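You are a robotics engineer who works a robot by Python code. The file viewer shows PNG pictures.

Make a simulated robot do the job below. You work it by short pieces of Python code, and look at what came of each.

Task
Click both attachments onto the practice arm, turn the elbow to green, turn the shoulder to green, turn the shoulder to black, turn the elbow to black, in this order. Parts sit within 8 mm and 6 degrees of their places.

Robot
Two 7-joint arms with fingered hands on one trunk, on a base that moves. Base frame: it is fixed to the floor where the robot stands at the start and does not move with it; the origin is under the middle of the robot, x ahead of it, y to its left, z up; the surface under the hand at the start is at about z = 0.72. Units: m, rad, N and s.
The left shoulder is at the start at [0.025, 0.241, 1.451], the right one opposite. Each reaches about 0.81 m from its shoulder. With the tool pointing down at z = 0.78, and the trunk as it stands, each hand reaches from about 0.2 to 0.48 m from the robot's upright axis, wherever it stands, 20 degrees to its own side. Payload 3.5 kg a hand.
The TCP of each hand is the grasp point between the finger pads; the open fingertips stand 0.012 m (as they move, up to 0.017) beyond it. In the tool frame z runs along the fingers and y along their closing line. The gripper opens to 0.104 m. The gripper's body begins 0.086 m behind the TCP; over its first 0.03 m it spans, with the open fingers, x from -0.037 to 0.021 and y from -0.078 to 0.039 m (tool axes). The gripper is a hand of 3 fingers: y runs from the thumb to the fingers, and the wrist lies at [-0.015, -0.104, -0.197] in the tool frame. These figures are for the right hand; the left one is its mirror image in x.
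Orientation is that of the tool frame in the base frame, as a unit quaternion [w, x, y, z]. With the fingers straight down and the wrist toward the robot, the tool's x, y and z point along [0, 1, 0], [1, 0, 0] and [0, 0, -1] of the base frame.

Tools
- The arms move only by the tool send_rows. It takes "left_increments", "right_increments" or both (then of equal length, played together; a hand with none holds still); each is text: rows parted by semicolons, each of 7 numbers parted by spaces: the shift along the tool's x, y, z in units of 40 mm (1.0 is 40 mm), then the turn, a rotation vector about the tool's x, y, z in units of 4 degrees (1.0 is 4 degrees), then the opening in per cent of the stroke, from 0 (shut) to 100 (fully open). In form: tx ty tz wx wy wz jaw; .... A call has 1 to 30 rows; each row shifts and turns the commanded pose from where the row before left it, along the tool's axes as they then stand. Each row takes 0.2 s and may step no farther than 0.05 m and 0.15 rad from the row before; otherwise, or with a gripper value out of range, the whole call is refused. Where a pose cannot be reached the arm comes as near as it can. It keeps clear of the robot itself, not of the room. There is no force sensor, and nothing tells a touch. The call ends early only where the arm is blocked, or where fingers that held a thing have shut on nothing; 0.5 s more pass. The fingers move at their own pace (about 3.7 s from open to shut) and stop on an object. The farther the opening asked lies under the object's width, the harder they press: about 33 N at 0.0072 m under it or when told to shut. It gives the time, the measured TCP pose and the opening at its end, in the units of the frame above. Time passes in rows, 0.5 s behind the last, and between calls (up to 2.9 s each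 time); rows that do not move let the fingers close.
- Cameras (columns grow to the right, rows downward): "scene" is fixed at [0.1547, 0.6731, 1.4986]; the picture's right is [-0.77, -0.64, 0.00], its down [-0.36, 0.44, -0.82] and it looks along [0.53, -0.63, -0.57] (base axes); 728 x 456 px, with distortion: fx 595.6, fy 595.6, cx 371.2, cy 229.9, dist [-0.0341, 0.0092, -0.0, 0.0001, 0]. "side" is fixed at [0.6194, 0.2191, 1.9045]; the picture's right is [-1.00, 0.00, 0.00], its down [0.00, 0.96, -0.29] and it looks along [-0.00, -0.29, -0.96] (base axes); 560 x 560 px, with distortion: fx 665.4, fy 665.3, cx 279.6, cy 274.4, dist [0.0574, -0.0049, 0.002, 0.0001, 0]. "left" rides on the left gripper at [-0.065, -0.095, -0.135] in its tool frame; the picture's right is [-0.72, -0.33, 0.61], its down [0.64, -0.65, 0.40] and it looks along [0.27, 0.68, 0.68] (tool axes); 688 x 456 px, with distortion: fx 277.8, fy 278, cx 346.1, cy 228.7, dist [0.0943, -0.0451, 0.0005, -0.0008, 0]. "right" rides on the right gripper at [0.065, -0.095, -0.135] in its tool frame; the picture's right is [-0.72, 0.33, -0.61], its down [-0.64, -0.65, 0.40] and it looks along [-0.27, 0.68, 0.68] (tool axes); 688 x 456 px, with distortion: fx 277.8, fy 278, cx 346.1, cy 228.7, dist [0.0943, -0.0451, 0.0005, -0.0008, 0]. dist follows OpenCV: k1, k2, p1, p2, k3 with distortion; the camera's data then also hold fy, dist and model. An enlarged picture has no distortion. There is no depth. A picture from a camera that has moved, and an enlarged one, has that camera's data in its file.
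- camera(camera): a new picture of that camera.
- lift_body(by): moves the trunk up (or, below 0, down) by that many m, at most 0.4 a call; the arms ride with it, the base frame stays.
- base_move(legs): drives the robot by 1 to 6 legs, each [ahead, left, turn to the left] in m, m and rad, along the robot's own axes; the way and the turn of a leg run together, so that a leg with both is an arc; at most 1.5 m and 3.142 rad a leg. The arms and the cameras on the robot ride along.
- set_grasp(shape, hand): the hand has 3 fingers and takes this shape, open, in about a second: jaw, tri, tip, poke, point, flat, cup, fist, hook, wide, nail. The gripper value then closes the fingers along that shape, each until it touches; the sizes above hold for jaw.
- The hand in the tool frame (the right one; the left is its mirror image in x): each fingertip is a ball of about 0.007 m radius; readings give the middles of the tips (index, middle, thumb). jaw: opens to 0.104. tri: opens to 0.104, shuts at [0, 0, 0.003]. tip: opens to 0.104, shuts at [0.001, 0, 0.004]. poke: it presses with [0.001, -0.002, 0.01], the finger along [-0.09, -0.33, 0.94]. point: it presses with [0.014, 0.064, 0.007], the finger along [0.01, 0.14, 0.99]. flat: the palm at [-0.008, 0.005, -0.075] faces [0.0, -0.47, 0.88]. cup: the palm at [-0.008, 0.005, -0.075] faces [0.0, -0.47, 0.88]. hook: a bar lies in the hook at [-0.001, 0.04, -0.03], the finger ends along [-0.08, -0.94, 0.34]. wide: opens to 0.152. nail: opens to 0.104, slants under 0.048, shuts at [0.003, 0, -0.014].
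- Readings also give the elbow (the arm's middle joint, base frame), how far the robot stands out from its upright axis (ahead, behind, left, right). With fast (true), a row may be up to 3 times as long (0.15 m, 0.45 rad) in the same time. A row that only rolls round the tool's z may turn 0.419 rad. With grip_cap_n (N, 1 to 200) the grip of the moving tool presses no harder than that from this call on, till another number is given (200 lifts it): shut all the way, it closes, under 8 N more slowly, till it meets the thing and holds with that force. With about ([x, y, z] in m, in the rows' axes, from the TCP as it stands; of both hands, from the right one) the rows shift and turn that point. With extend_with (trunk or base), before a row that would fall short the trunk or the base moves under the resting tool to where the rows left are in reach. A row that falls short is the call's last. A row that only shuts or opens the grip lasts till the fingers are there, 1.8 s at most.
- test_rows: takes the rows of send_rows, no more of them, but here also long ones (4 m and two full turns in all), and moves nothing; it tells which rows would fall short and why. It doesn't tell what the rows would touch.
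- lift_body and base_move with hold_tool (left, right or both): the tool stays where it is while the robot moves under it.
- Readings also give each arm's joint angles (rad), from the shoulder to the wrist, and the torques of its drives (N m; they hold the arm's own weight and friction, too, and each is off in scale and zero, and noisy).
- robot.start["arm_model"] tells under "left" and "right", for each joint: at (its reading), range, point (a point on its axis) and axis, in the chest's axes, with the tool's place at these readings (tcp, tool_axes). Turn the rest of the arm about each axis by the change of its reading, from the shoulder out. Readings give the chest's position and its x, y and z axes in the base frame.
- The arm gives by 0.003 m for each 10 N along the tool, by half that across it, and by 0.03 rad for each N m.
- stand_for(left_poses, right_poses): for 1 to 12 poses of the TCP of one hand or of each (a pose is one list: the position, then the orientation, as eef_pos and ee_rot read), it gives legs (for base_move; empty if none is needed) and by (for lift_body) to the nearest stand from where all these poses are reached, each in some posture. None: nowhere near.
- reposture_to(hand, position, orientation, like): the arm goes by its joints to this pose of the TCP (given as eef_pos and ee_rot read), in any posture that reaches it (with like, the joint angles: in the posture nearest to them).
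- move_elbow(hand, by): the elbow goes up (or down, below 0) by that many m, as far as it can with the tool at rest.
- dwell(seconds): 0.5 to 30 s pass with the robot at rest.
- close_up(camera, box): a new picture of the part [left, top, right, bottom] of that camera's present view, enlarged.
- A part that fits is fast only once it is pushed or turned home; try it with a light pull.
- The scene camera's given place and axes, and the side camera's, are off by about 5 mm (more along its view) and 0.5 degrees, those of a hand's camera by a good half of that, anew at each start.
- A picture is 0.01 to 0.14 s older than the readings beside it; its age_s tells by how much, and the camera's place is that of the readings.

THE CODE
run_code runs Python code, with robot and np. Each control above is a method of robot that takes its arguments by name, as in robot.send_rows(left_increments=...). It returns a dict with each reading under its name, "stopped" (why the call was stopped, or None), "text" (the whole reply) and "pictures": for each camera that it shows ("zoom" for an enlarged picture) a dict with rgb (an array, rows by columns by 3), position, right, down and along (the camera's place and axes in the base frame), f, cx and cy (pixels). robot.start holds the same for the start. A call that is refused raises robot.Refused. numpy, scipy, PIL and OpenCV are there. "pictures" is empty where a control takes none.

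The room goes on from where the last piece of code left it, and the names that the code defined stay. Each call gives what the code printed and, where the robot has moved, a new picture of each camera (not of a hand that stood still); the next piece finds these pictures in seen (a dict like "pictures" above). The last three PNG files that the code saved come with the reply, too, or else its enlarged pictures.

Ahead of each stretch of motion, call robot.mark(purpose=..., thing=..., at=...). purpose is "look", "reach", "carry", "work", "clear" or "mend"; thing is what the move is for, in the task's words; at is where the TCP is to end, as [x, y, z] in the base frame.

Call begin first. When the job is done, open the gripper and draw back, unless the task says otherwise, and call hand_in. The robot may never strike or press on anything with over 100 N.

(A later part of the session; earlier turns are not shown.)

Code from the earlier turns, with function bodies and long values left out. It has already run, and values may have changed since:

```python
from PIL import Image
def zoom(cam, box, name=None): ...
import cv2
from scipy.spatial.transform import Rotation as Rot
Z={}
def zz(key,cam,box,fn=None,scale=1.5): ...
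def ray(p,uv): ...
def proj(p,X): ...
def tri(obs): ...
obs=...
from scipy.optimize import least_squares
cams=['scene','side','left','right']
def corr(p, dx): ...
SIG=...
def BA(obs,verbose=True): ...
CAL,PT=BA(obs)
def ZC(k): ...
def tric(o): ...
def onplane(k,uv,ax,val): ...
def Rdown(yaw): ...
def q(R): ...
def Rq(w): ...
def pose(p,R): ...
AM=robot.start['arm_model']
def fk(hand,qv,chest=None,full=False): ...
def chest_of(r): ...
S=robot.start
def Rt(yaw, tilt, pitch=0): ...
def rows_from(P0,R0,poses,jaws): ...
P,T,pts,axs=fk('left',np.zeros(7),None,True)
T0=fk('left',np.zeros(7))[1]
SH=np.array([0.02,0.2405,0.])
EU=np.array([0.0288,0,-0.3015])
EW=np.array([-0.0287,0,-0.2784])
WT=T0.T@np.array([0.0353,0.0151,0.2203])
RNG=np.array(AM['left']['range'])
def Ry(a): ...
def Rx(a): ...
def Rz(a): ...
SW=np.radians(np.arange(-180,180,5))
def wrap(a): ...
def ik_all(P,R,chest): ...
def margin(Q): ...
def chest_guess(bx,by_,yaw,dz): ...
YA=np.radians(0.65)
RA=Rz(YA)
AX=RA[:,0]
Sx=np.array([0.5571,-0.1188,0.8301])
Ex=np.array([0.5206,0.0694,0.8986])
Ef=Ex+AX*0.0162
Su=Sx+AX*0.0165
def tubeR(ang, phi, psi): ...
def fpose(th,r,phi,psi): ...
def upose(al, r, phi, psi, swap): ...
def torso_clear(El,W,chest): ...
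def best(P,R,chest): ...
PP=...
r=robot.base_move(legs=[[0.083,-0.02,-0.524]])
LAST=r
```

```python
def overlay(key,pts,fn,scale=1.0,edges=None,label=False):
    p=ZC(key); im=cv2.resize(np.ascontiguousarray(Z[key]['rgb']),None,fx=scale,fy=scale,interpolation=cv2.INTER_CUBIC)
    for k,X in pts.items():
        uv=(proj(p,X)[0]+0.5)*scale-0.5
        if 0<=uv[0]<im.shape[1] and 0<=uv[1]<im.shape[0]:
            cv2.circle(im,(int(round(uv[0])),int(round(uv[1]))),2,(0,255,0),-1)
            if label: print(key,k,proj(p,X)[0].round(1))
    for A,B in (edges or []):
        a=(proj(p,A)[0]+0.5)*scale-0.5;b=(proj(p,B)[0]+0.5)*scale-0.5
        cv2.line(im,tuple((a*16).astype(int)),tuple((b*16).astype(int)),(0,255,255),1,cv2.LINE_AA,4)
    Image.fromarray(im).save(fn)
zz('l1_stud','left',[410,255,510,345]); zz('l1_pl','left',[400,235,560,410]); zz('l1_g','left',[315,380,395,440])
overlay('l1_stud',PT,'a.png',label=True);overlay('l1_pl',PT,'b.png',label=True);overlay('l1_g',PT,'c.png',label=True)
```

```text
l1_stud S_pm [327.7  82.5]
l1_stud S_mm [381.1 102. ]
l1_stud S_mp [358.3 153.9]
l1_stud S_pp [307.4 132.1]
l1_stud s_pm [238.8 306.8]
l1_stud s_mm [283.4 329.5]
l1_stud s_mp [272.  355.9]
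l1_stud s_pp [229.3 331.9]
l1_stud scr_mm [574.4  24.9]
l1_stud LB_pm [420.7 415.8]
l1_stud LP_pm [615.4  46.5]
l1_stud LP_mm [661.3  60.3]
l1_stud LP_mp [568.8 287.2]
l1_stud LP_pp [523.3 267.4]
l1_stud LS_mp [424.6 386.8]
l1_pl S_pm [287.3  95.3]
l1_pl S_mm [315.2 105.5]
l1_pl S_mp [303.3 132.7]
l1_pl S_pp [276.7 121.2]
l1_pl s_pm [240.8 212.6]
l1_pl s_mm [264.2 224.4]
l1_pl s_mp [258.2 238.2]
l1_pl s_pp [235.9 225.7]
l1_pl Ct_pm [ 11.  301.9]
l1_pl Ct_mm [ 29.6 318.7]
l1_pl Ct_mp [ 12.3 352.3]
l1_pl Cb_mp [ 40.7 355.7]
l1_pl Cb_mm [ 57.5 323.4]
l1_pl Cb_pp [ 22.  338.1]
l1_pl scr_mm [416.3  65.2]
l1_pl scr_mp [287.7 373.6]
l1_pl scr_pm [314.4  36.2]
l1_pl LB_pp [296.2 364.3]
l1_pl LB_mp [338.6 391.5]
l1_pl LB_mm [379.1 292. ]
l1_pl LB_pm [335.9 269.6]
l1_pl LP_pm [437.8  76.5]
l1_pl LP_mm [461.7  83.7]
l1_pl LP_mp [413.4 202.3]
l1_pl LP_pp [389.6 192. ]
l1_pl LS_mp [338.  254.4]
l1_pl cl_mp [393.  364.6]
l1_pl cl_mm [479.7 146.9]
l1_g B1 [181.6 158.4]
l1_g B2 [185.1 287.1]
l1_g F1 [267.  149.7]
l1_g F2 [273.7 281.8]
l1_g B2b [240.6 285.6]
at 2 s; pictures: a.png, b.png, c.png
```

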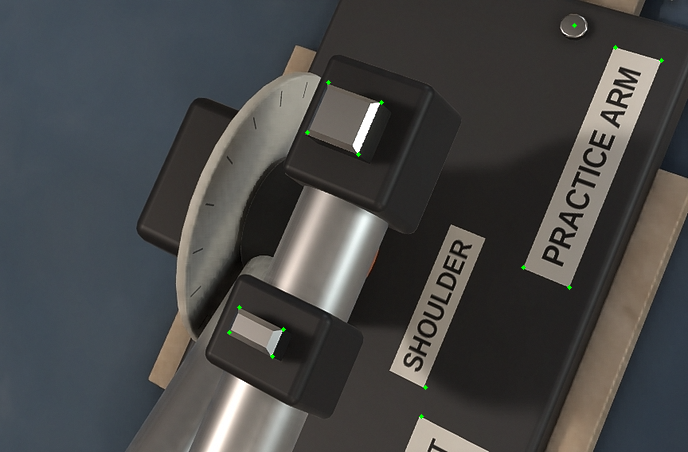

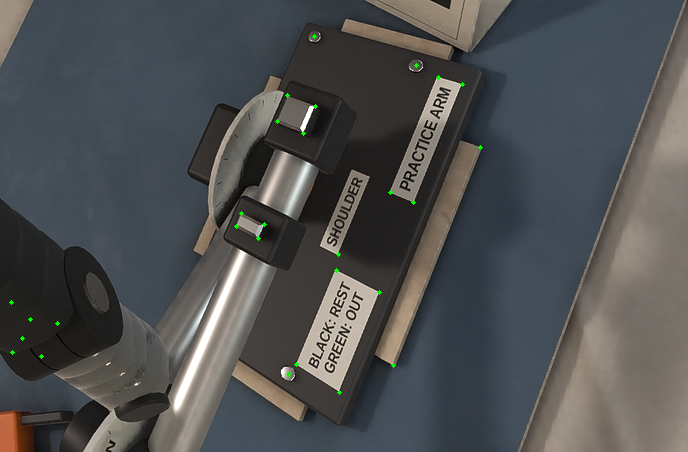

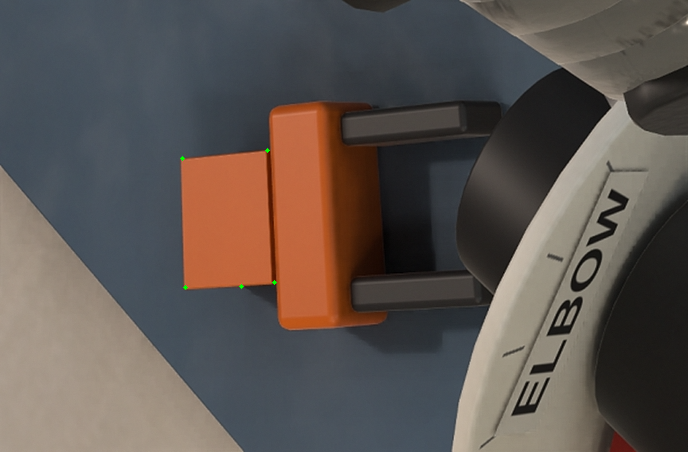

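```python
from scipy.interpolate import CubicSpline, PchipInterpolator
from scipy.spatial.transform import Slerp, RotationSpline
CMD={'P':np.array(LAST['left_eef_pos']),'R':Rq(LAST['left_ee_rot']),'j':100.}
def resample(f,vmax=0.035,wmax=0.11,nmin=2,ramp=2.0):
    s=np.linspace(0,1,301); ps=[f(a) for a in s]
    c=[0]
    for (p0,R0),(p1,R1) in zip(ps[:-1],ps[1:]):
        c.append(c[-1]+max(np.linalg.norm(p1-p0)/vmax,Rot.from_matrix(R0.T@R1).magnitude()/wmax,1e-9))
    c=np.array(c); n=nmin
    while True:
        k=np.arange(n)+0.5; w=np.minimum(1,np.minimum(k,n-k)/ramp+0.1)
        if w.sum()>=c[-1]: break
        n+=1
    u=np.cumsum(w)/w.sum()*c[-1]
    return [f(min(1.,float(a))) for a in np.interp(u,c,s)]
def via(wps,**kw):
    Ps=np.array([CMD['P']]+[np.array(p,float) for p,_ in wps]); Rs=Rot.from_matrix([CMD['R']]+[R for _,R in wps])
    dl=np.linalg.norm(np.diff(Ps,axis=0),axis=1)+0.1*(Rs[:-1].inv()*Rs[1:]).magnitude()+1e-6
    t=np.concatenate([[0],np.cumsum(dl)]);t/=t[-1]
    fp=PchipInterpolator(t,Ps); fr=Slerp(t,Rs)
    return resample(lambda a:(fp(a),fr(min(a,t[-1])).as_matrix()),**kw)
def jaws_for(n,j):
    if j is None: return [CMD['j']]*n
    if np.isscalar(j): return [j]*n
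    return list(j)
def test(poses,j=None):
    return robot.test_rows(left_increments=rows_from(CMD['P'],CMD['R'],poses,jaws_for(len(poses),j)))['text']
def show(r):
    P=np.array(r['left_eef_pos']);R=Rq(r['left_ee_rot'])
    print('t',r['time_s'],'stopped',r['stopped'],'P',P,'err mm',((P-CMD['P'])*1000).round(1),'rot err deg',np.degrees(Rot.from_matrix(R@CMD['R'].T).as_rotvec()).round(2),'w',r['left_grip_width'])
    print(' q',r['left_joint angles'],'tau',r['left_joint torques'],'elbow',r['left_elbow'],'\n tips',r['left_fingertips'],'chest',r['chest position'])
def go(poses,j=None,**kw):
    global LAST
    js=jaws_for(len(poses),j)
    r=robot.send_rows(left_increments=rows_from(CMD['P'],CMD['R'],poses,js),**kw)
    CMD['P']=np.array(poses[-1][0],float);CMD['R']=poses[-1][1];CMD['j']=js[-1]; LAST=r; show(r)
    if r['stopped']: print(r['text'])
    return r
RG=Rt(-50.9,12)
ps=via([([0.69,0.12,1.14],RG)])
t=test(ps,50);print(len(ps),t)
if 'every row' in t: r=go(ps,50)
```

```text
11 every row is in reach
left fingertips at the last pose, as now bent (base frame): [[0.724, 0.07, 1.136], [0.738, 0.08, 1.139], [0.655, 0.165, 1.138]]
t 4.6 stopped None P [0.6908 0.1192 1.141 ] err mm [ 0.8 -0.8  1. ] rot err deg [ 0.07 -0.16 -0.08] w 0.0522
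 q [0.155, 0.71, 0.216, 1.805, 0.796, -1.358, -0.431] tau [5.18, 11.26, 4.08, 5.41, -0.05, 0.51, 0.13] elbow [0.3695, 0.296, 1.2331] 
 tips [[-0.0061, 0.033, 0.0039], [0.0112, 0.0332, 0.0037], [-0.0002, -0.0348, 0.0027]] chest [0.0791, -0.0434, 1.4501]
at 5 s; pictures: scene, left, side
```

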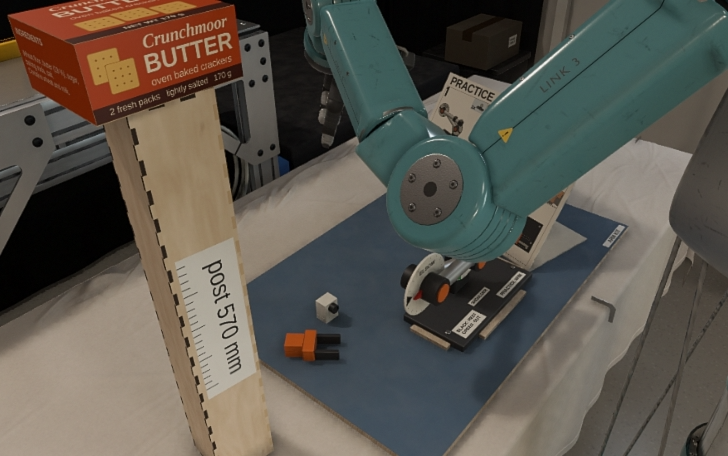

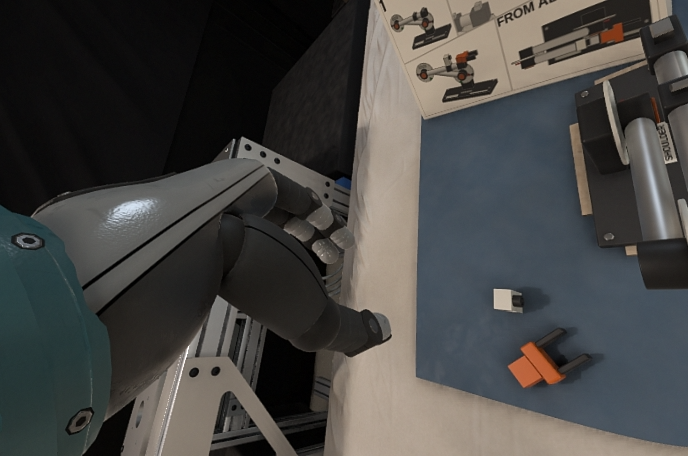

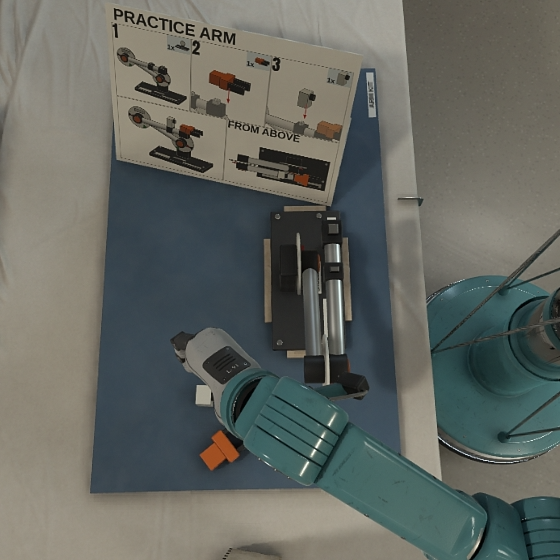

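```python
zz('l2_part','left',[470,275,620,400]); overlay('l2_part',PT,'a.png',label=True)
r=robot.lift_body(by=-0.23); LAST=r; print(r['text'])
CMD['P']=np.array(r['left_eef_pos']); CMD['R']=Rq(r['left_ee_rot'])
def zat(key,cam,X,half,fn=None):
    # enlarge around a point in space
    p=robot.camera(camera=cam)['pictures'][cam]
    Xc=np.stack([p['right'],p['down'],p['along']])@(np.array(X)-p['position']); xy=Xc[:2]/Xc[2]; r2=xy@xy
    k1,k2={'left':(0.0943,-0.0451),'right':(0.0943,-0.0451),'scene':(-0.0341,0.0092),'side':(0.0574,-0.0049)}[cam]
    uv=np.array([p['cx'],p['cy']])+p['f']*xy*(1+k1*r2+k2*r2*r2); h=half*p['f']/Xc[2]; H,W=p['rgb'].shape[:2]; hw=h*W/H
    box=[int(max(0,uv[0]-hw)),int(max(0,uv[1]-h)),int(min(W,uv[0]+hw)),int(min(H,uv[1]+h))]
    return zz(key,cam,box,fn)
```

```text
l2_part Ct_pm [162.8  57.2]
l2_part Ct_mm [222.3  59.5]
l2_part Ct_mp [223.7 133.5]
l2_part Ct_pp [162.9 128. ]
l2_part Cb_mp [261.4 142.3]
l2_part Cb_mm [259.9  71.8]
l2_part Cb_pp [201.  136.8]
l2_part B1 [205.5 332.7]
l2_part B2 [259.5 407. ]
l2_part F1 [265.6 293.3]
l2_part F2 [325.  367.9]
l2_part B2b [282.7 404.4]
time_s: 8.0
left_eef_pos: [0.6923, 0.118, 0.9115]
left_ee_rot: [-0.036, 0.937, 0.332, 0.101]
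left_grip_width: 0.0522
left_shape: jaw
left_fingertips: [[-0.0061, 0.033, 0.0039], [0.0112, 0.0332, 0.0037], [-0.0002, -0.0348, 0.0027]]
left_joint angles: [0.017, 0.946, 0.206, 1.936, 0.934, -1.175, -0.239]
left_joint torques: [4.2, 11.99, 5.12, 3.3, -0.12, 0.55, -0.01]
left_elbow: [0.3817, 0.3418, 1.0462]
right_eef_pos: [0.3584, -0.5331, 0.9448]
right_ee_rot: [0.0, 0.868, 0.497, 0.0]
right_grip_width: 0.1037
right_shape: jaw
right_fingertips: [[0.0058, 0.0577, 0.0032], [-0.0114, 0.0588, 0.0039], [-0.0006, -0.0591, 0.0021]]
right_joint angles: [0.51, 0.681, -0.293, 2.091, 0.536, -1.585, 0.532]
right_joint torques: [8.56, 4.44, 3.9, 2.98, -0.26, 0.56, -0.05]
right_elbow: [0.0128, -0.4992, 1.0096]
trunk travel left (down, up): [-0.315, 0.439]
robot x, y, heading: [0.0734, -0.0412, -0.532]
stands out: [0.57, 0.24, 0.558, 0.499]
chest position: [0.1099, -0.0614, 1.222]
chest axes: [[0.8562, -0.5037, -0.1149], [0.5071, 0.8619, 0.0], [0.0991, -0.0582, 0.9934]]
at 8 s; pictures: scene, right, left, side, a.png
```

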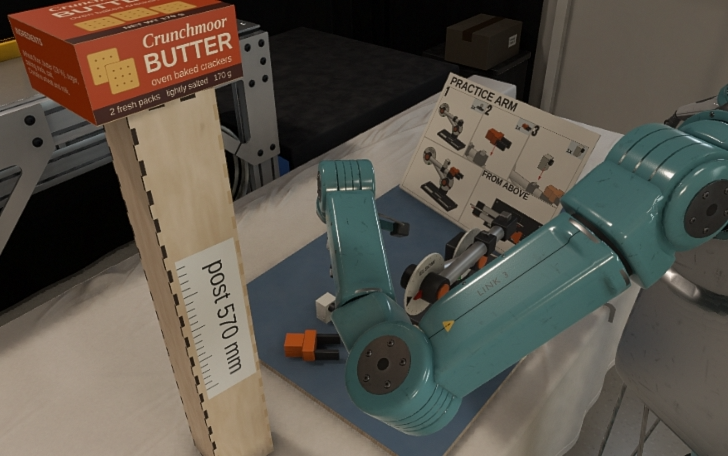

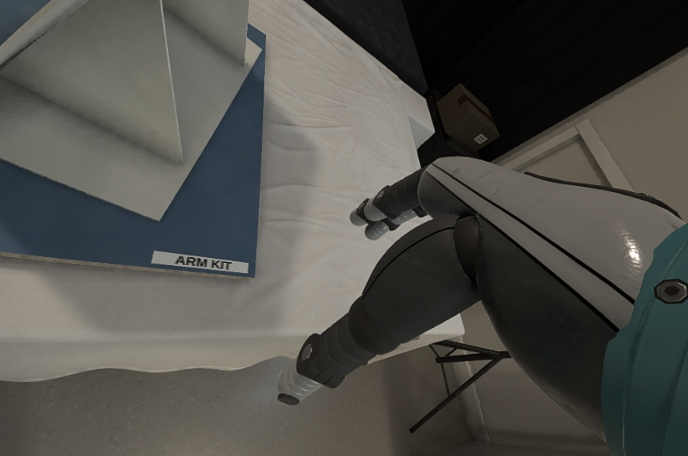

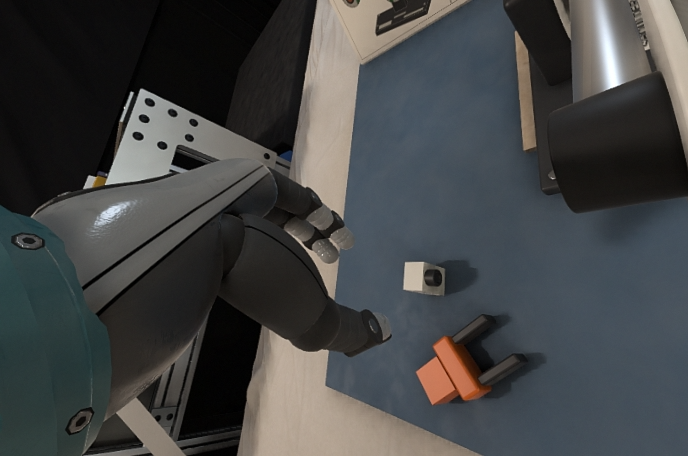

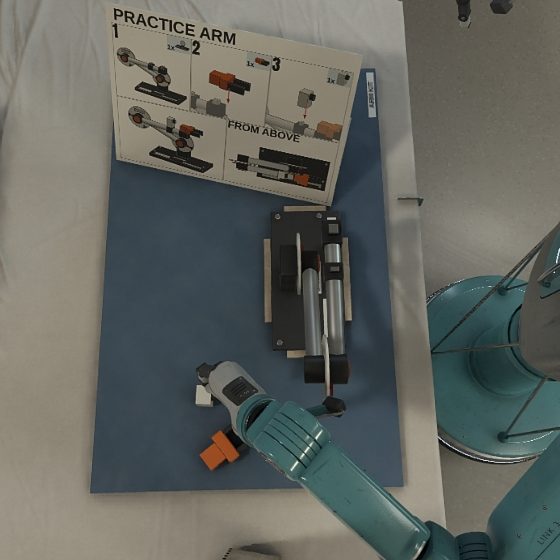

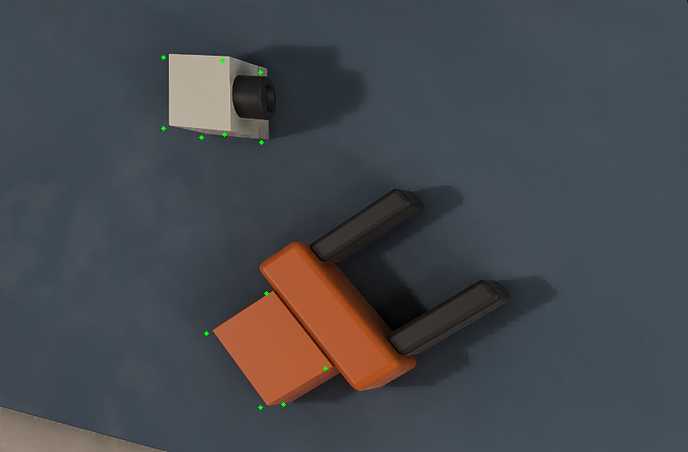

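```python
zz('l3_part','left',[370,250,560,415]); overlay('l3_part',PT,'a.png',label=True)
Image.fromarray(Z['l3_part']['rgb']).save('b.png')
def subpix(key,uv,w=4):
    g=cv2.cvtColor(np.ascontiguousarray(Z[key]['rgb']),cv2.COLOR_RGB2GRAY).astype(np.float32)
    c=np.array([[uv]],np.float32); cv2.cornerSubPix(g,c,(w,w),(-1,-1),(3,50,0.01)); return c[0,0]
```

```text
l3_part Ct_pm [183.3  39. ]
l3_part Ct_mm [234.1  37.2]
l3_part Ct_mp [229.2 117.5]
l3_part Ct_pp [177.4 114.5]
l3_part Cb_mp [289.  131.1]
l3_part Cb_mm [292.6  56.2]
l3_part Cb_pp [236.5 127.7]
l3_part B1 [209.2 339.1]
l3_part B2 [251.9 425.4]
l3_part F1 [266.2 295.6]
l3_part F2 [316.2 382.7]
l3_part B2b [290.5 420. ]
at 8 s; pictures: a.png, b.png
```

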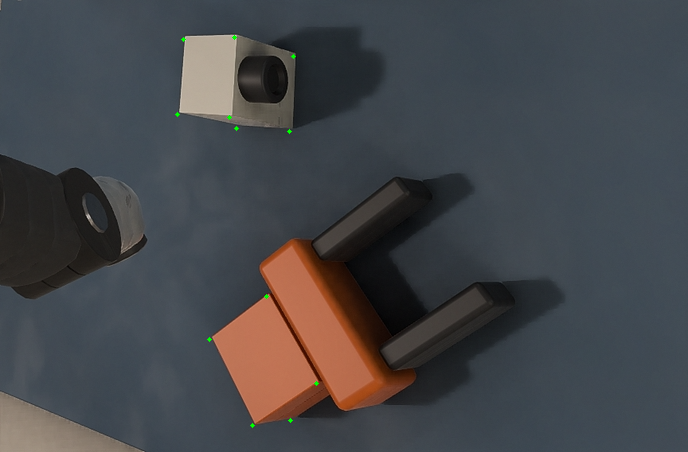

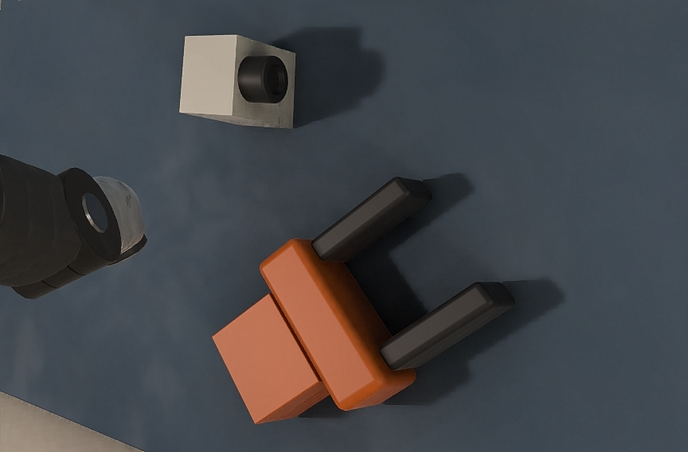

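```python
def addobs(key,d):
    for k,uv in d.items():
        obs.setdefault(k,[]); obs[k]=[o for o in obs[k] if o[0]!=key]+[(key,uv)]
addobs('l1_stud',{'S_mm':(381.5,102),'S_mp':(358.5,153),'s_mm':(283,329),'s_mp':(272,355),'scr_mm':(573.5,25),'LP_pm':(615,46),'LP_mm':(661,60),'LP_mp':(569,287),'LP_pp':(523,267),'LS_mp':(424.5,387),'LB_pm':(421,416)})
addobs('l1_g',{'B1':(181,158),'B2':(185,287),'F1':(267,150),'F2':(273,282)})
addobs('l2_part',{'Ct_pm':(169,54),'Ct_mm':(229,57),'Ct_mp':(230,131),'Ct_pp':(169,125),'Cb_mp':(268,139),'Cb_mm':(267,69),'B1':(213,330),'B2':(267,405),'F1':(273,291),'F2':(333,366)})
addobs('l3_part',{'Ct_pm':(185,36),'Ct_mm':(236.5,34.5),'Ct_mp':(232,115),'Ct_pp':(179.5,112),'Cb_mp':(293,128),'Cb_mm':(296,53),'B1':(212,337),'B2':(255,424),'F1':(269,293.5),'F2':(320,381)})
def grp(zk): return zk.split('_')[0] if Z[zk]['cam'] in('left','right') else None
def BA(obs,verbose=True):
    keys=[k for k in obs if len(obs[k])>1]; G=sorted({grp(zk) for k in keys for zk,_ in obs[k]}-{None}); n0=24+6*len(G)
    x0=np.concatenate([np.concatenate([CAL[c] for c in cams]),np.zeros(6*len(G))]+[tric(obs[k])[0] for k in keys])
    byk={}
    for j,k in enumerate(keys):
        for zk,uv in obs[k]: byk.setdefault(zk,[]).append((j,uv))
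    def f(x):
        r=[]; X=x[n0:].reshape(-1,3)
        for zk,l in byk.items():
            dx=x[6*cams.index(Z[zk]['cam']):][:6].copy()
            if grp(zk): dx+=x[24+6*G.index(grp(zk)):][:6]
            r.append((proj(corr(Z[zk],dx),X[[j for j,_ in l]])-np.array([u for _,u in l])).ravel()/0.7)
        for i,c in enumerate(cams): r.append(x[6*i:6*i+6]/SIG[c])
        r.append((x[24:n0].reshape(-1,6)/np.array([.0005]*3+[.0015]*3)).ravel())
        # level plate labels
        zs=np.array([X[keys.index(k),2] for k in keys if k[:2] in('LB','LP','LS')]); r.append((zs-zs.mean())/0.0002)
        return np.concatenate(r)
    s=least_squares(f,x0,loss='soft_l1',f_scale=2,x_scale=1e-3)
    cal={c:s.x[6*i:6*i+6] for i,c in enumerate(cams)}
    pts={k:s.x[n0+3*j:n0+3+3*j] for j,k in enumerate(keys)}
    print('cost',s.cost,len(s.fun))
    for c in cams: print(c,cal[c])
    for i,g in enumerate(G): print(g,s.x[24+6*i:30+6*i])
    return cal,pts
PT0=dict(PT); CAL,PT=BA(obs)
for k in ['S_mm','S_mp','s_mm','s_mp','Ct_pm','Ct_mm','Ct_mp','Ct_pp','Cb_mp','B1','B2','F1','F2','B2b','LB_mp','LP_mm']: print(k,PT[k],((PT[k]-PT0[k])*1000).round(1))
Gc=np.mean([PT[k] for k in ['B1','B2','F1','F2']],0); Cc=np.mean([PT[k] for k in ['Ct_pm','Ct_mm','Ct_mp','Ct_pp']],0); print(Gc,Cc)
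pg=Gc+[0,0,-0.0085]
ps=via([(pg+[0,0,0.06],RG),(pg,RG)]); print(len(ps),test(ps))
ps=[(pg+[0,0,0.06],RG),(pg,RG),(np.array([0.72,0.15,0.93]),RG),(np.array([0.66,0.02,1.0]),Rt(-30,12)),(np.array([0.539,-0.146,0.99]),Rt(0.6,12)),(np.array([0.539,-0.146,0.92]),Rt(0.6,12))]
print(test(ps))
pc=Cc+[0,0,-0.014]
ps2=[(np.array([0.539,-0.146,1.0]),Rt(0.6,12)),(np.array([0.70,0.05,1.0]),Rt(-60,25)),(pc+[0,0,0.07],Rt(-91.7,30)),(pc,Rt(-91.7,30)),(pc+[0,0,0.2],Rt(-91.7,30)),(np.array([0.66,0.0,1.0]),Rt(-50,30)),(np.array([0.538,-0.081,0.99]),Rt(0.6,30)),(np.array([0.538,-0.081,0.93]),Rt(0.6,30))]
print(test(ps+ps2))
```

```text
cost 60.04158930061544 373
scene [ 0.0035 -0.0014  0.0079 -0.0027 -0.0062  0.0024]
side [-0.0035  0.0008  0.0023 -0.0048  0.0009  0.0017]
left [ 0.0008  0.0028 -0.0041  0.0043 -0.0014  0.0012]
right [ 0.     -0.0011  0.0007 -0.0031 -0.0029 -0.0034]
l [ 0.0001  0.     -0.0001  0.0006 -0.0001 -0.0003]
l1 [ 0.0001  0.0001 -0.0001  0.0002  0.0008 -0.0004]
l2 [-0.0002  0.      0.0001  0.     -0.0011  0.0007]
l3 [ 0.0001  0.     -0.     -0.0002  0.      0.0002]
r [ 0.     -0.0001  0.     -0.0005 -0.0005 -0.0006]
S_mm [ 0.5294 -0.1531  0.9261] [-1.8  1.   1. ]
S_mp [ 0.5293 -0.137   0.926 ] [-1.8  1.   1. ]
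s_mm [ 0.5295 -0.0839  0.9232] [-1.8  0.9  1.1]
s_mp [ 0.5295 -0.0761  0.923 ] [-1.9  0.8  1.1]
Ct_pm [0.7614 0.0773 0.7728] [-3.   0.6  1.7]
Ct_mm [0.7366 0.0781 0.773 ] [-2.9  0.7  1.7]
Ct_mp [0.7374 0.1088 0.7733] [-2.9  0.6  1.7]
Ct_pp [0.7624 0.108  0.7728] [-3.   0.5  1.7]
Cb_mp [0.7376 0.1088 0.7314] [-3.   0.4  1.7]
B1 [0.7547 0.1895 0.7567] [-3.1  0.2  1.9]
B2 [0.7354 0.2131 0.7568] [-3.1  0.2  1.9]
F1 [0.7307 0.1701 0.7567] [-3.   0.3  1.8]
F2 [0.7112 0.1937 0.7567] [-3.   0.3  1.9]
B2b [0.7354 0.2137 0.7318] [-3.1  0.2  2. ]
LB_mp [ 0.5126 -0.0079  0.7477] [-2.2  0.8  2.1]
LP_mm [ 0.5166 -0.2334  0.7478] [-2.   1.4  1.6]
[0.733  0.1916 0.7567] [0.7494 0.093  0.773 ]
8 every row is in reach
left fingertips at the last pose, as now bent (base frame): [[0.749, 0.163, 0.741], [0.762, 0.173, 0.745], [0.711, 0.219, 0.744]]
every row is in reach
left fingertips at the last pose, as now bent (base frame): [[0.571, -0.15, 0.915], [0.571, -0.133, 0.918], [0.504, -0.145, 0.917]]
every row is in reach
left fingertips at the last pose, as now bent (base frame): [[0.57, -0.083, 0.923], [0.57, -0.068, 0.932], [0.503, -0.079, 0.927]]
at 8 s; pictures: scene, side
```

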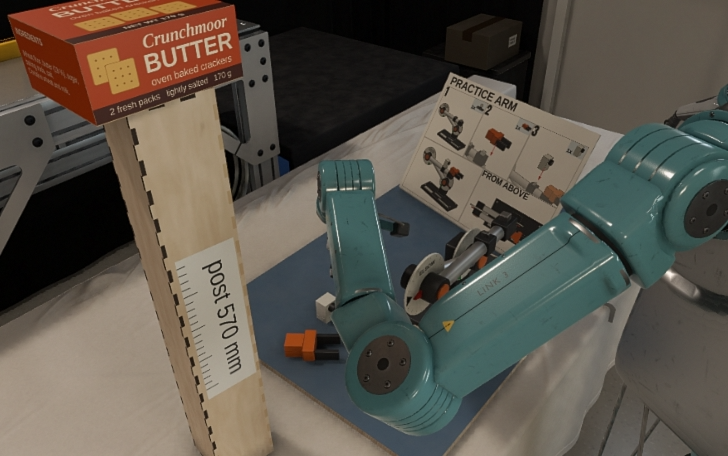

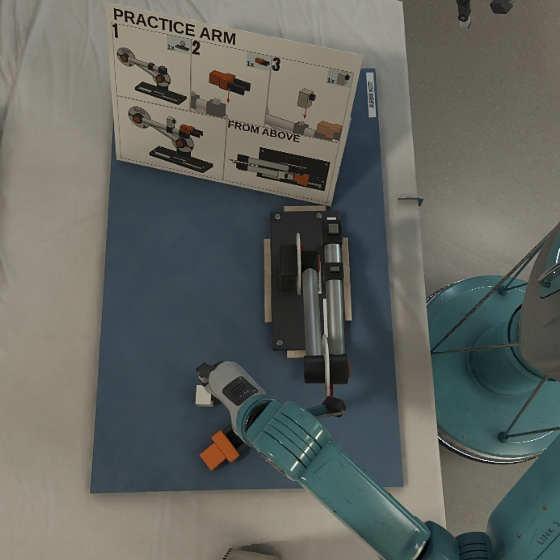

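```python
RG=Rt(-50.9,10)
robot.mark(purpose='reach',thing='gripper attachment',at=list(map(float,pg)))
ps=via([(pg+[-0.003,-0.005,0.07],RG),(pg+[0,0,0.032],RG)])
r=go(ps,50)
zat('l4_part','left',Gc+[0,0,0.01],0.05,'a.png'); overlay('l4_part',PT,'a.png',label=True)
zat('c4','scene',Gc+[0,0,0.01],0.06,'b.png')
```

```text
t 10.0 stopped None P [0.7333 0.19   0.777 ] err mm [ 0.3 -1.6 -3.2] rot err deg [-0.    0.03 -0.3 ] w 0.0522
 q [0.08, 0.836, 0.117, 1.36, 1.136, -0.871, -0.775] tau [4.03, 13.84, 4.96, 4.78, 0.07, 0.39, 0.11] elbow [0.3809, 0.3172, 1.0207] 
 tips [[-0.0061, 0.033, 0.0039], [0.0112, 0.0332, 0.0037], [-0.0002, -0.0348, 0.0027]] chest [0.11, -0.0615, 1.2219]
l4_part B1 [309.4 217.1]
l4_part B2 [356.6 323.4]
l4_part F1 [389.4 134.2]
l4_part F2 [450.4 237.5]
l4_part B2b [426.3 335.3]
l4_part mat_pp [ 21.8 364.2]
at 10 s; pictures: scene, left, side, a.png, b.png
```

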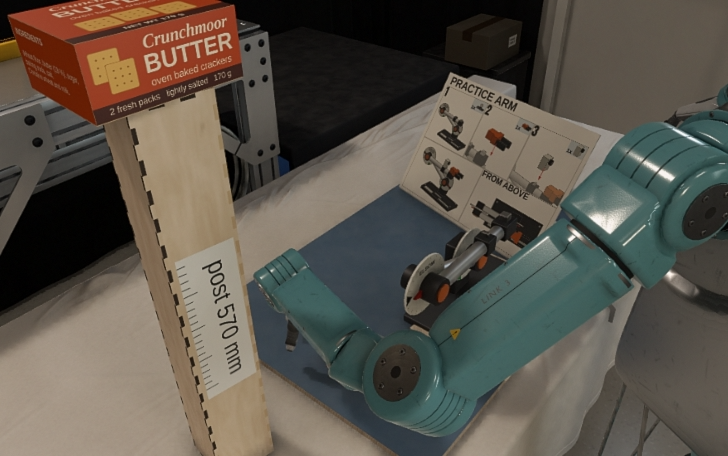

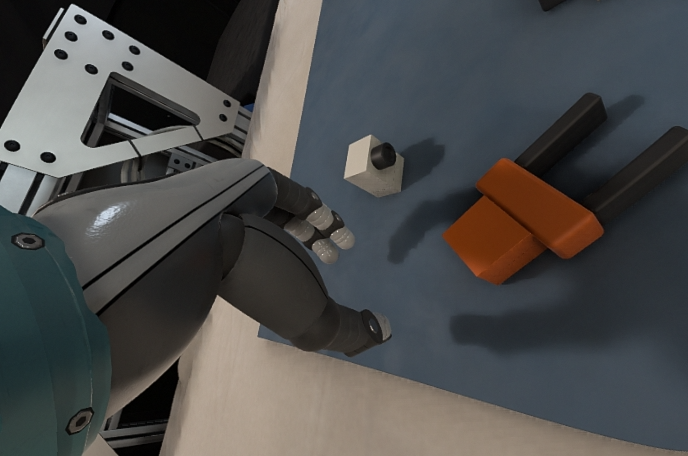

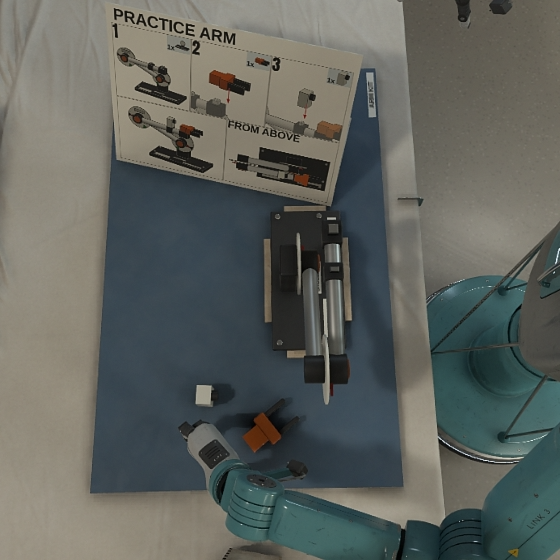

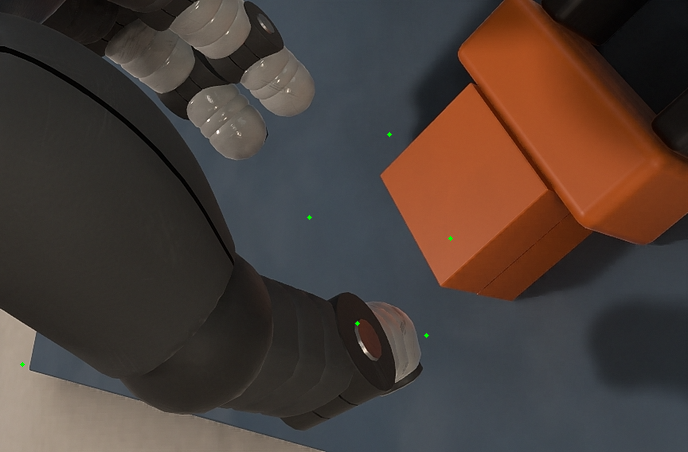

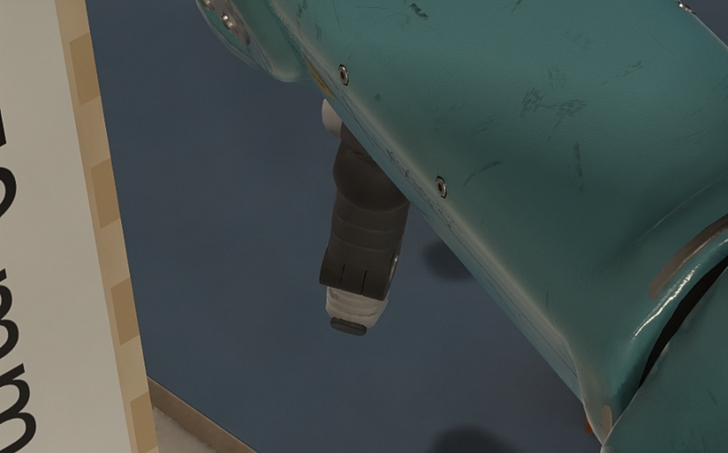

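```python
zz('s5_part','side',[185,372,305,462],'a.png')
zz('l4_p2','left',[430,130,640,295],'b.png')
zz('l4_c','left',[325,120,425,210]); overlay('l4_c',PT,'c.png',label=True)
print([onplane('l4_part',uv,2,0.7567) for uv in [(381,176),(443,287),(473,83),(551,192)]])
```

```text
l4_c Ct_pm [215.7 126.3]
l4_c Ct_mm [324.6  71.8]
l4_c Ct_mp [298.8 250.6]
l4_c Ct_pp [188.2 293.4]
l4_c Cb_mp [472.7 357.8]
l4_c Cb_mm [490.6 193.1]
l4_c Cb_pp [357.5 389.9]
[array([0.7322, 0.1799, 0.7567]), array([0.7124, 0.2038, 0.7567]), array([0.7079, 0.1603, 0.7567]), array([0.6882, 0.1846, 0.7567])]
at 11 s; pictures: a.png, b.png, c.png
```

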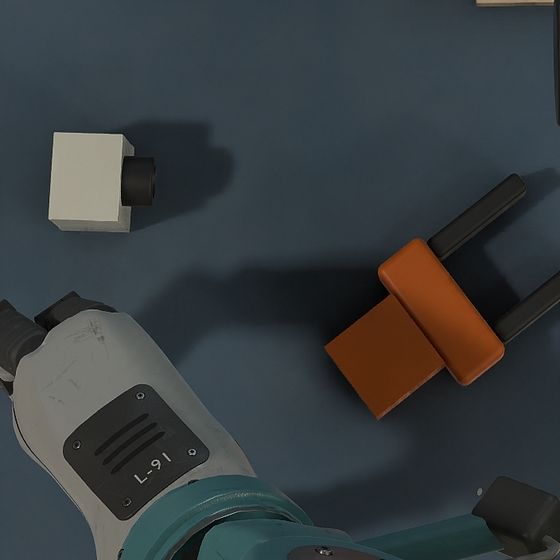

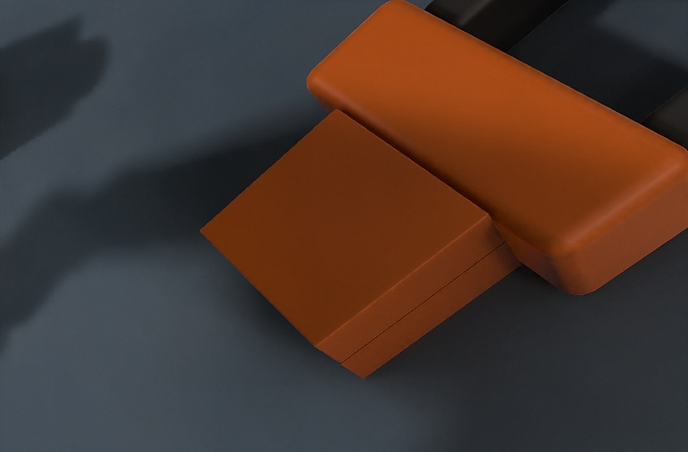

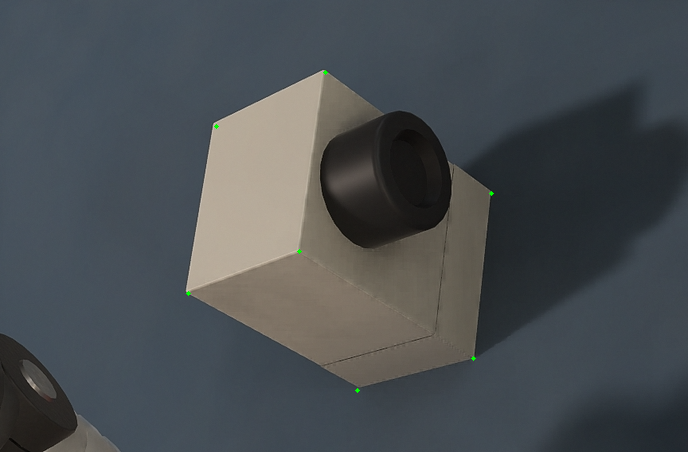

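```python
o2={'B1':[('s5_part',(324,346)),('l4_p2',(200,231))],'B2':[('s5_part',(375,417)),('l4_p2',(314,347))],'F1':[('s5_part',(392,293)),('l4_p2',(337,108))],'F2':[('s5_part',(443,362)),('l4_p2',(490,215))]}
N={}
for k,o in o2.items():
    print(k,tric(o),[onplane(a,uv,2,0.7567) for a,uv in o]); N[k]=onplane(*o[1],2,0.7567)
G2=np.mean(list(N.values()),0); d=N['B1']+N['F1']-N['B2']-N['F2']; d2=N['F1']+N['F2']-N['B1']-N['B2']
print(G2,np.degrees(np.arctan2(d[1],d[0])),np.degrees(np.arctan2(d2[1],d2[0]))+90)
print('seam',onplane('l4_p2',(341,363),1,N['B2'][1]),onplane('l4_p2',(363,378),1,N['B2'][1]))
zz('l4_p3','left',[430,130,640,295],'a.png')
print(np.abs(Z['l4_p3']['rgb'].astype(float)-Z['l4_p2']['rgb']).mean())
r=robot.camera(camera='left'); print(r['text'])
```

```text
B1 (array([0.6644, 0.152 , 0.7559]), array([0.0001, 0.0001])) [array([0.6643, 0.152 , 0.7567]), array([0.6641, 0.1524, 0.7567])]
B2 (array([0.646 , 0.1767, 0.7554]), array([0.0001, 0.0001])) [array([0.646 , 0.1768, 0.7567]), array([0.6455, 0.177 , 0.7567])]
F1 (array([0.6397, 0.1334, 0.7565]), array([0.0002, 0.0002])) [array([0.6399, 0.1335, 0.7567]), array([0.6395, 0.1334, 0.7567])]
F2 (array([0.6212, 0.1575, 0.7547]), array([0.0005, 0.0005])) [array([0.6216, 0.1578, 0.7567]), array([0.6206, 0.1581, 0.7567])]
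[0.6424 0.1552 0.7567] -52.774864014274655 -52.66286774077548
seam [0.6452 0.177  0.7441] [0.6453 0.177  0.7311]
1.0026797351992864
taken
at 11 s; pictures: a.png
```

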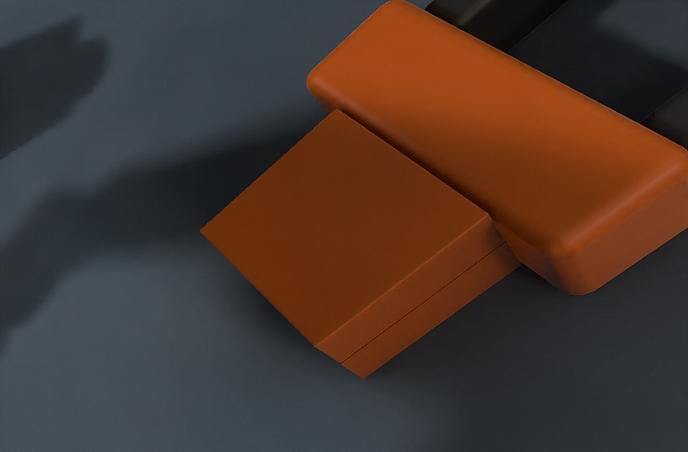

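```python
def sync():
    CMD['P']=np.array(LAST['left_eef_pos']); CMD['R']=Rq(LAST['left_ee_rot'])
sync()
RG=Rt(-52.7,0); pg=np.array([0.6425,0.1552,0.748])
robot.mark(purpose='reach',thing='gripper attachment',at=list(map(float,pg)))
ps=via([(pg+[0.02,0.008,0.031],Rt(-52.4,2)),(pg+[0,0,0.027],RG)])
r=go(ps,50)
zat('l5_part','left',G2+[0,0,0.005],0.05); overlay('l5_part',N,'a.png',label=True)
```

```text
t 12.0 stopped None P [0.6398 0.157  0.7781] err mm [-2.7  1.8  3.1] rot err deg [0.04 0.25 0.15] w 0.0522
 q [-0.202, 0.812, 0.234, 1.66, 1.199, -0.93, -0.609] tau [3.0, 12.8, 4.54, 4.08, 0.26, 0.27, -0.01] elbow [0.331, 0.3454, 1.0172] 
 tips [[-0.0061, 0.033, 0.0039], [0.0112, 0.0332, 0.0037], [-0.0002, -0.0348, 0.0027]] chest [0.1099, -0.0615, 1.2219]
l5_part B1 [284.3 212. ]
l5_part B2 [329.8 322.3]
l5_part F1 [380.4 133.2]
l5_part F2 [440.8 240.2]
at 12 s; pictures: scene, left, side, a.png
```

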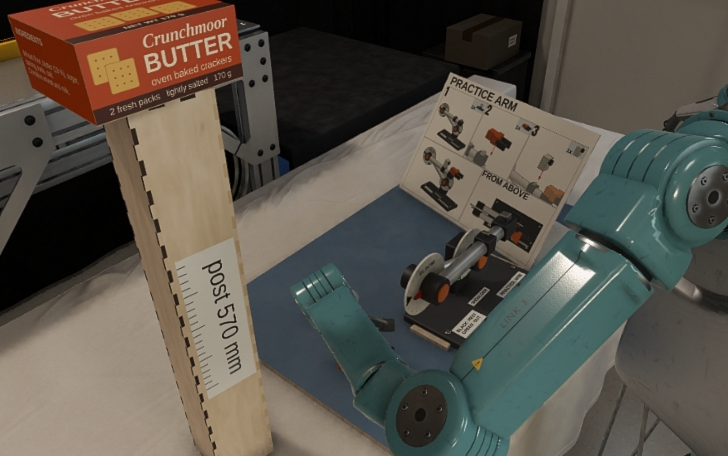

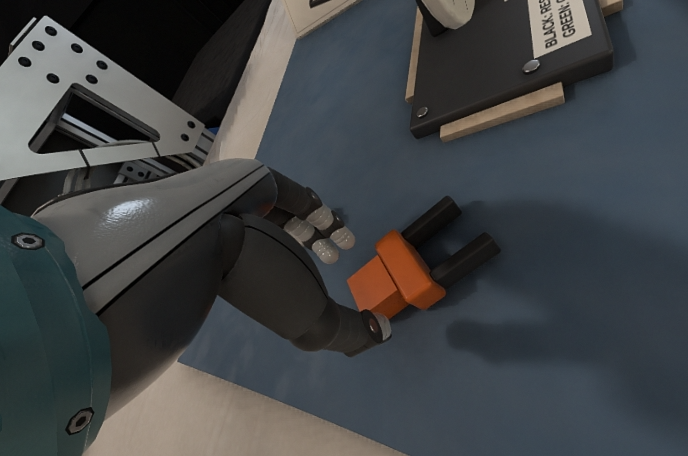

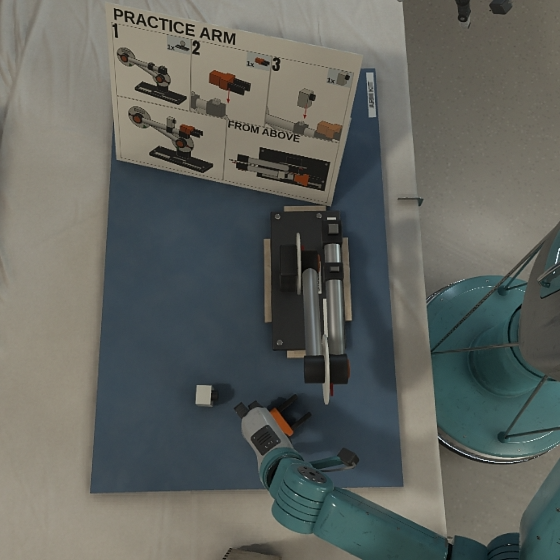

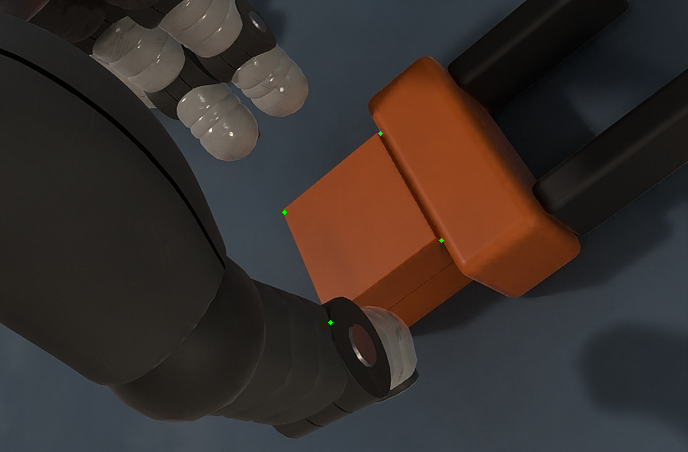

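```python
p0=S['pictures']['left']; Rc0=np.stack([p0['right'],p0['down'],p0['along']],1); Rt0=Rq(S['left_ee_rot'])
RTC=Rot.from_matrix(Rt0.T@Rc0).as_matrix(); PTC=np.array([-0.065,-0.095,-0.135])
print(Rt0.T@(p0['position']-np.array(S['left_eef_pos'])),RTC.T)
def tool_from(p):
    Rc=Rot.from_matrix(np.stack([p['right'],p['down'],p['along']],1)).as_matrix(); R=Rc@RTC.T
    return np.array(p['position'])-R@PTC,R
def now():
    return tool_from(robot.camera(camera='left')['pictures']['left'])
for k in ['l_part','l1_g','l2_part','l3_part','l4_part','l4_p2','l5_part']: print(k,tool_from(Z[k])[0])
print(now()[0],LAST['left_eef_pos'],LAST['pictures'].keys())
print(fk('left',LAST['left_joint angles'],chest_of(LAST))[0])
```

```text
[-0.0642 -0.0941 -0.1345] [[-0.72   -0.3264  0.6125]
 [ 0.64   -0.6537  0.4039]
 [ 0.2685  0.6828  0.6795]]
l_part [0.373  0.172  1.1917]
l1_g [ 0.4832 -0.0808  1.1925]
l2_part [0.6917 0.1199 1.1396]
l3_part [0.694  0.1185 0.9102]
l4_part [0.7339 0.1901 0.777 ]
l4_p2 [0.7338 0.1901 0.7772]
l5_part [0.6428 0.1567 0.7765]
[0.6428 0.1567 0.7765] [0.6398, 0.157, 0.7781] dict_keys([])
[0.6404 0.157  0.7784]
at 12 s; pictures: none, as the robot has not moved
```

```python
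PTC=np.array([-0.0642,-0.0939,-0.1342])
CMD['P']=np.array([0.641,0.157,0.7777])
r=go(via([(pg,RG)],vmax=0.02),46)
print(now()[0])
def tips_w(r=None):
    r=r or LAST; P,R=now(); return {('tip%d'%i):P+R@np.array(t) for i,t in enumerate(r['left_fingertips'])}
zat('l6_part','left',G2+[0,0,0.0],0.04); overlay('l6_part',{**N,**tips_w()},'a.png',label=True)
zat('s6_part','side',G2+[0,0,0.0],0.08); overlay('s6_part',{**N,**tips_w()},'b.png')
```

```text
t 13.2 stopped None P [0.6418 0.1528 0.7483] err mm [-0.7 -2.4  0.3] rot err deg [-0.11  0.33  0.26] w 0.0484
 q [-0.148, 0.771, 0.171, 1.562, 1.194, -0.883, -0.679] tau [2.55, 12.03, 4.75, 4.99, 0.15, 0.35, 0.1] elbow [0.3332, 0.3337, 1.0053] 
 tips [[-0.0053, 0.0315, 0.0042], [0.0116, 0.0308, 0.0041], [-0.0001, -0.0322, 0.003]] chest [0.11, -0.0615, 1.2219]
[0.6425 0.1545 0.748 ]
l6_part B1 [259.4 201.5]
l6_part B2 [305.4 337.9]
l6_part F1 [376.3 101. ]
l6_part F2 [442.1 232.2]
l6_part tip0 [350.   99.8]
l6_part tip1 [293.9 151.6]
l6_part tip2 [450.5 382. ]
at 13 s; pictures: scene, left, side, a.png, b.png
```

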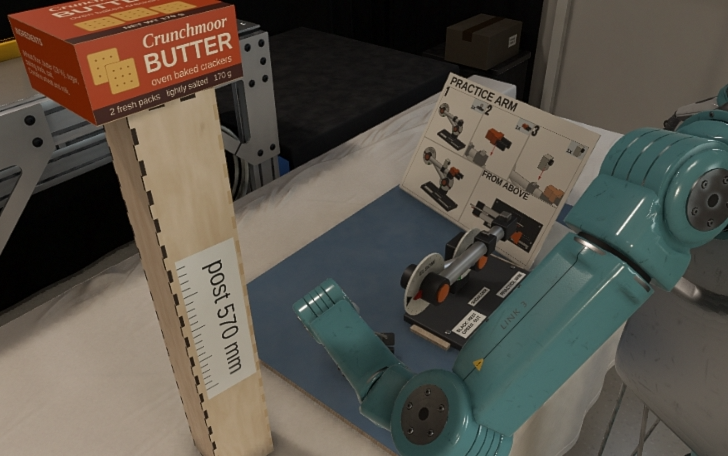

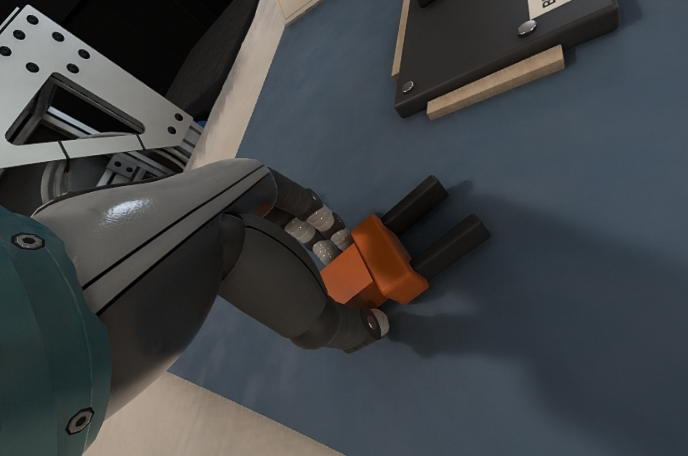

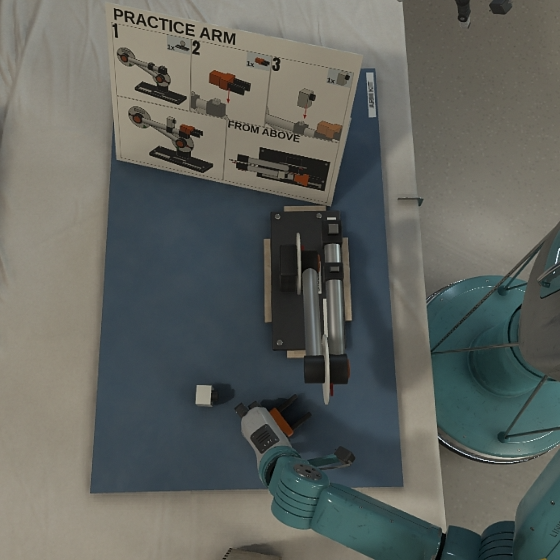

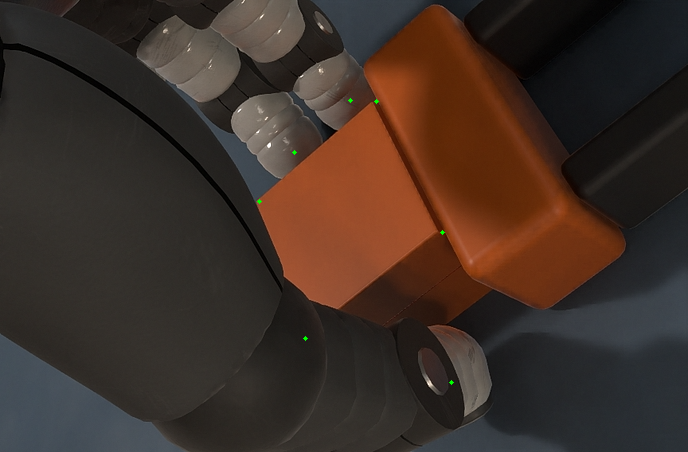

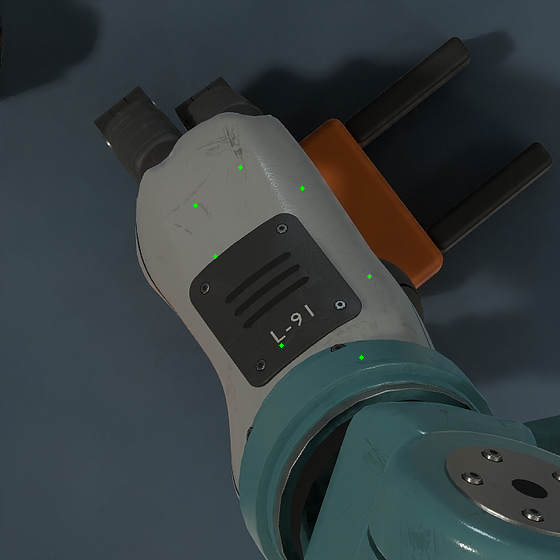

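```python
def hold(n=1): return [(CMD['P'].copy(),CMD['R'].copy()) for _ in range(n)]
r=go(hold(1),0)
print(now()[0])
zat('l7_part','left',G2+[-0.015,-0.012,0.0],0.045); overlay('l7_part',{**N,**tips_w()},'a.png',label=True)
zat('s7_part','side',G2+[0,0,0.0],0.08,'b.png')
```

```text
t 14.9 stopped None P [0.6417 0.1531 0.7483] err mm [-0.8 -2.1  0.3] rot err deg [-0.11  0.33  0.26] w 0.0205
 q [-0.15, 0.771, 0.171, 1.562, 1.194, -0.883, -0.681] tau [3.07, 11.83, 4.65, 4.65, 0.18, 0.31, 0.07] elbow [0.3339, 0.3341, 1.006] 
 tips [[-0.0062, 0.0173, 0.0032], [0.0111, 0.0177, 0.0033], [0.0001, -0.0223, 0.0031]] chest [0.11, -0.0615, 1.2219]
[0.6425 0.1548 0.748 ]
l7_part B1 [203.4 263.7]
l7_part B2 [243.  381.1]
l7_part F1 [304.1 177.2]
l7_part F2 [360.8 290. ]
l7_part tip0 [301.6 215.2]
l7_part tip1 [248.1 259.3]
l7_part tip2 [347.3 376.8]
at 15 s; pictures: scene, left, side, a.png, b.png
```

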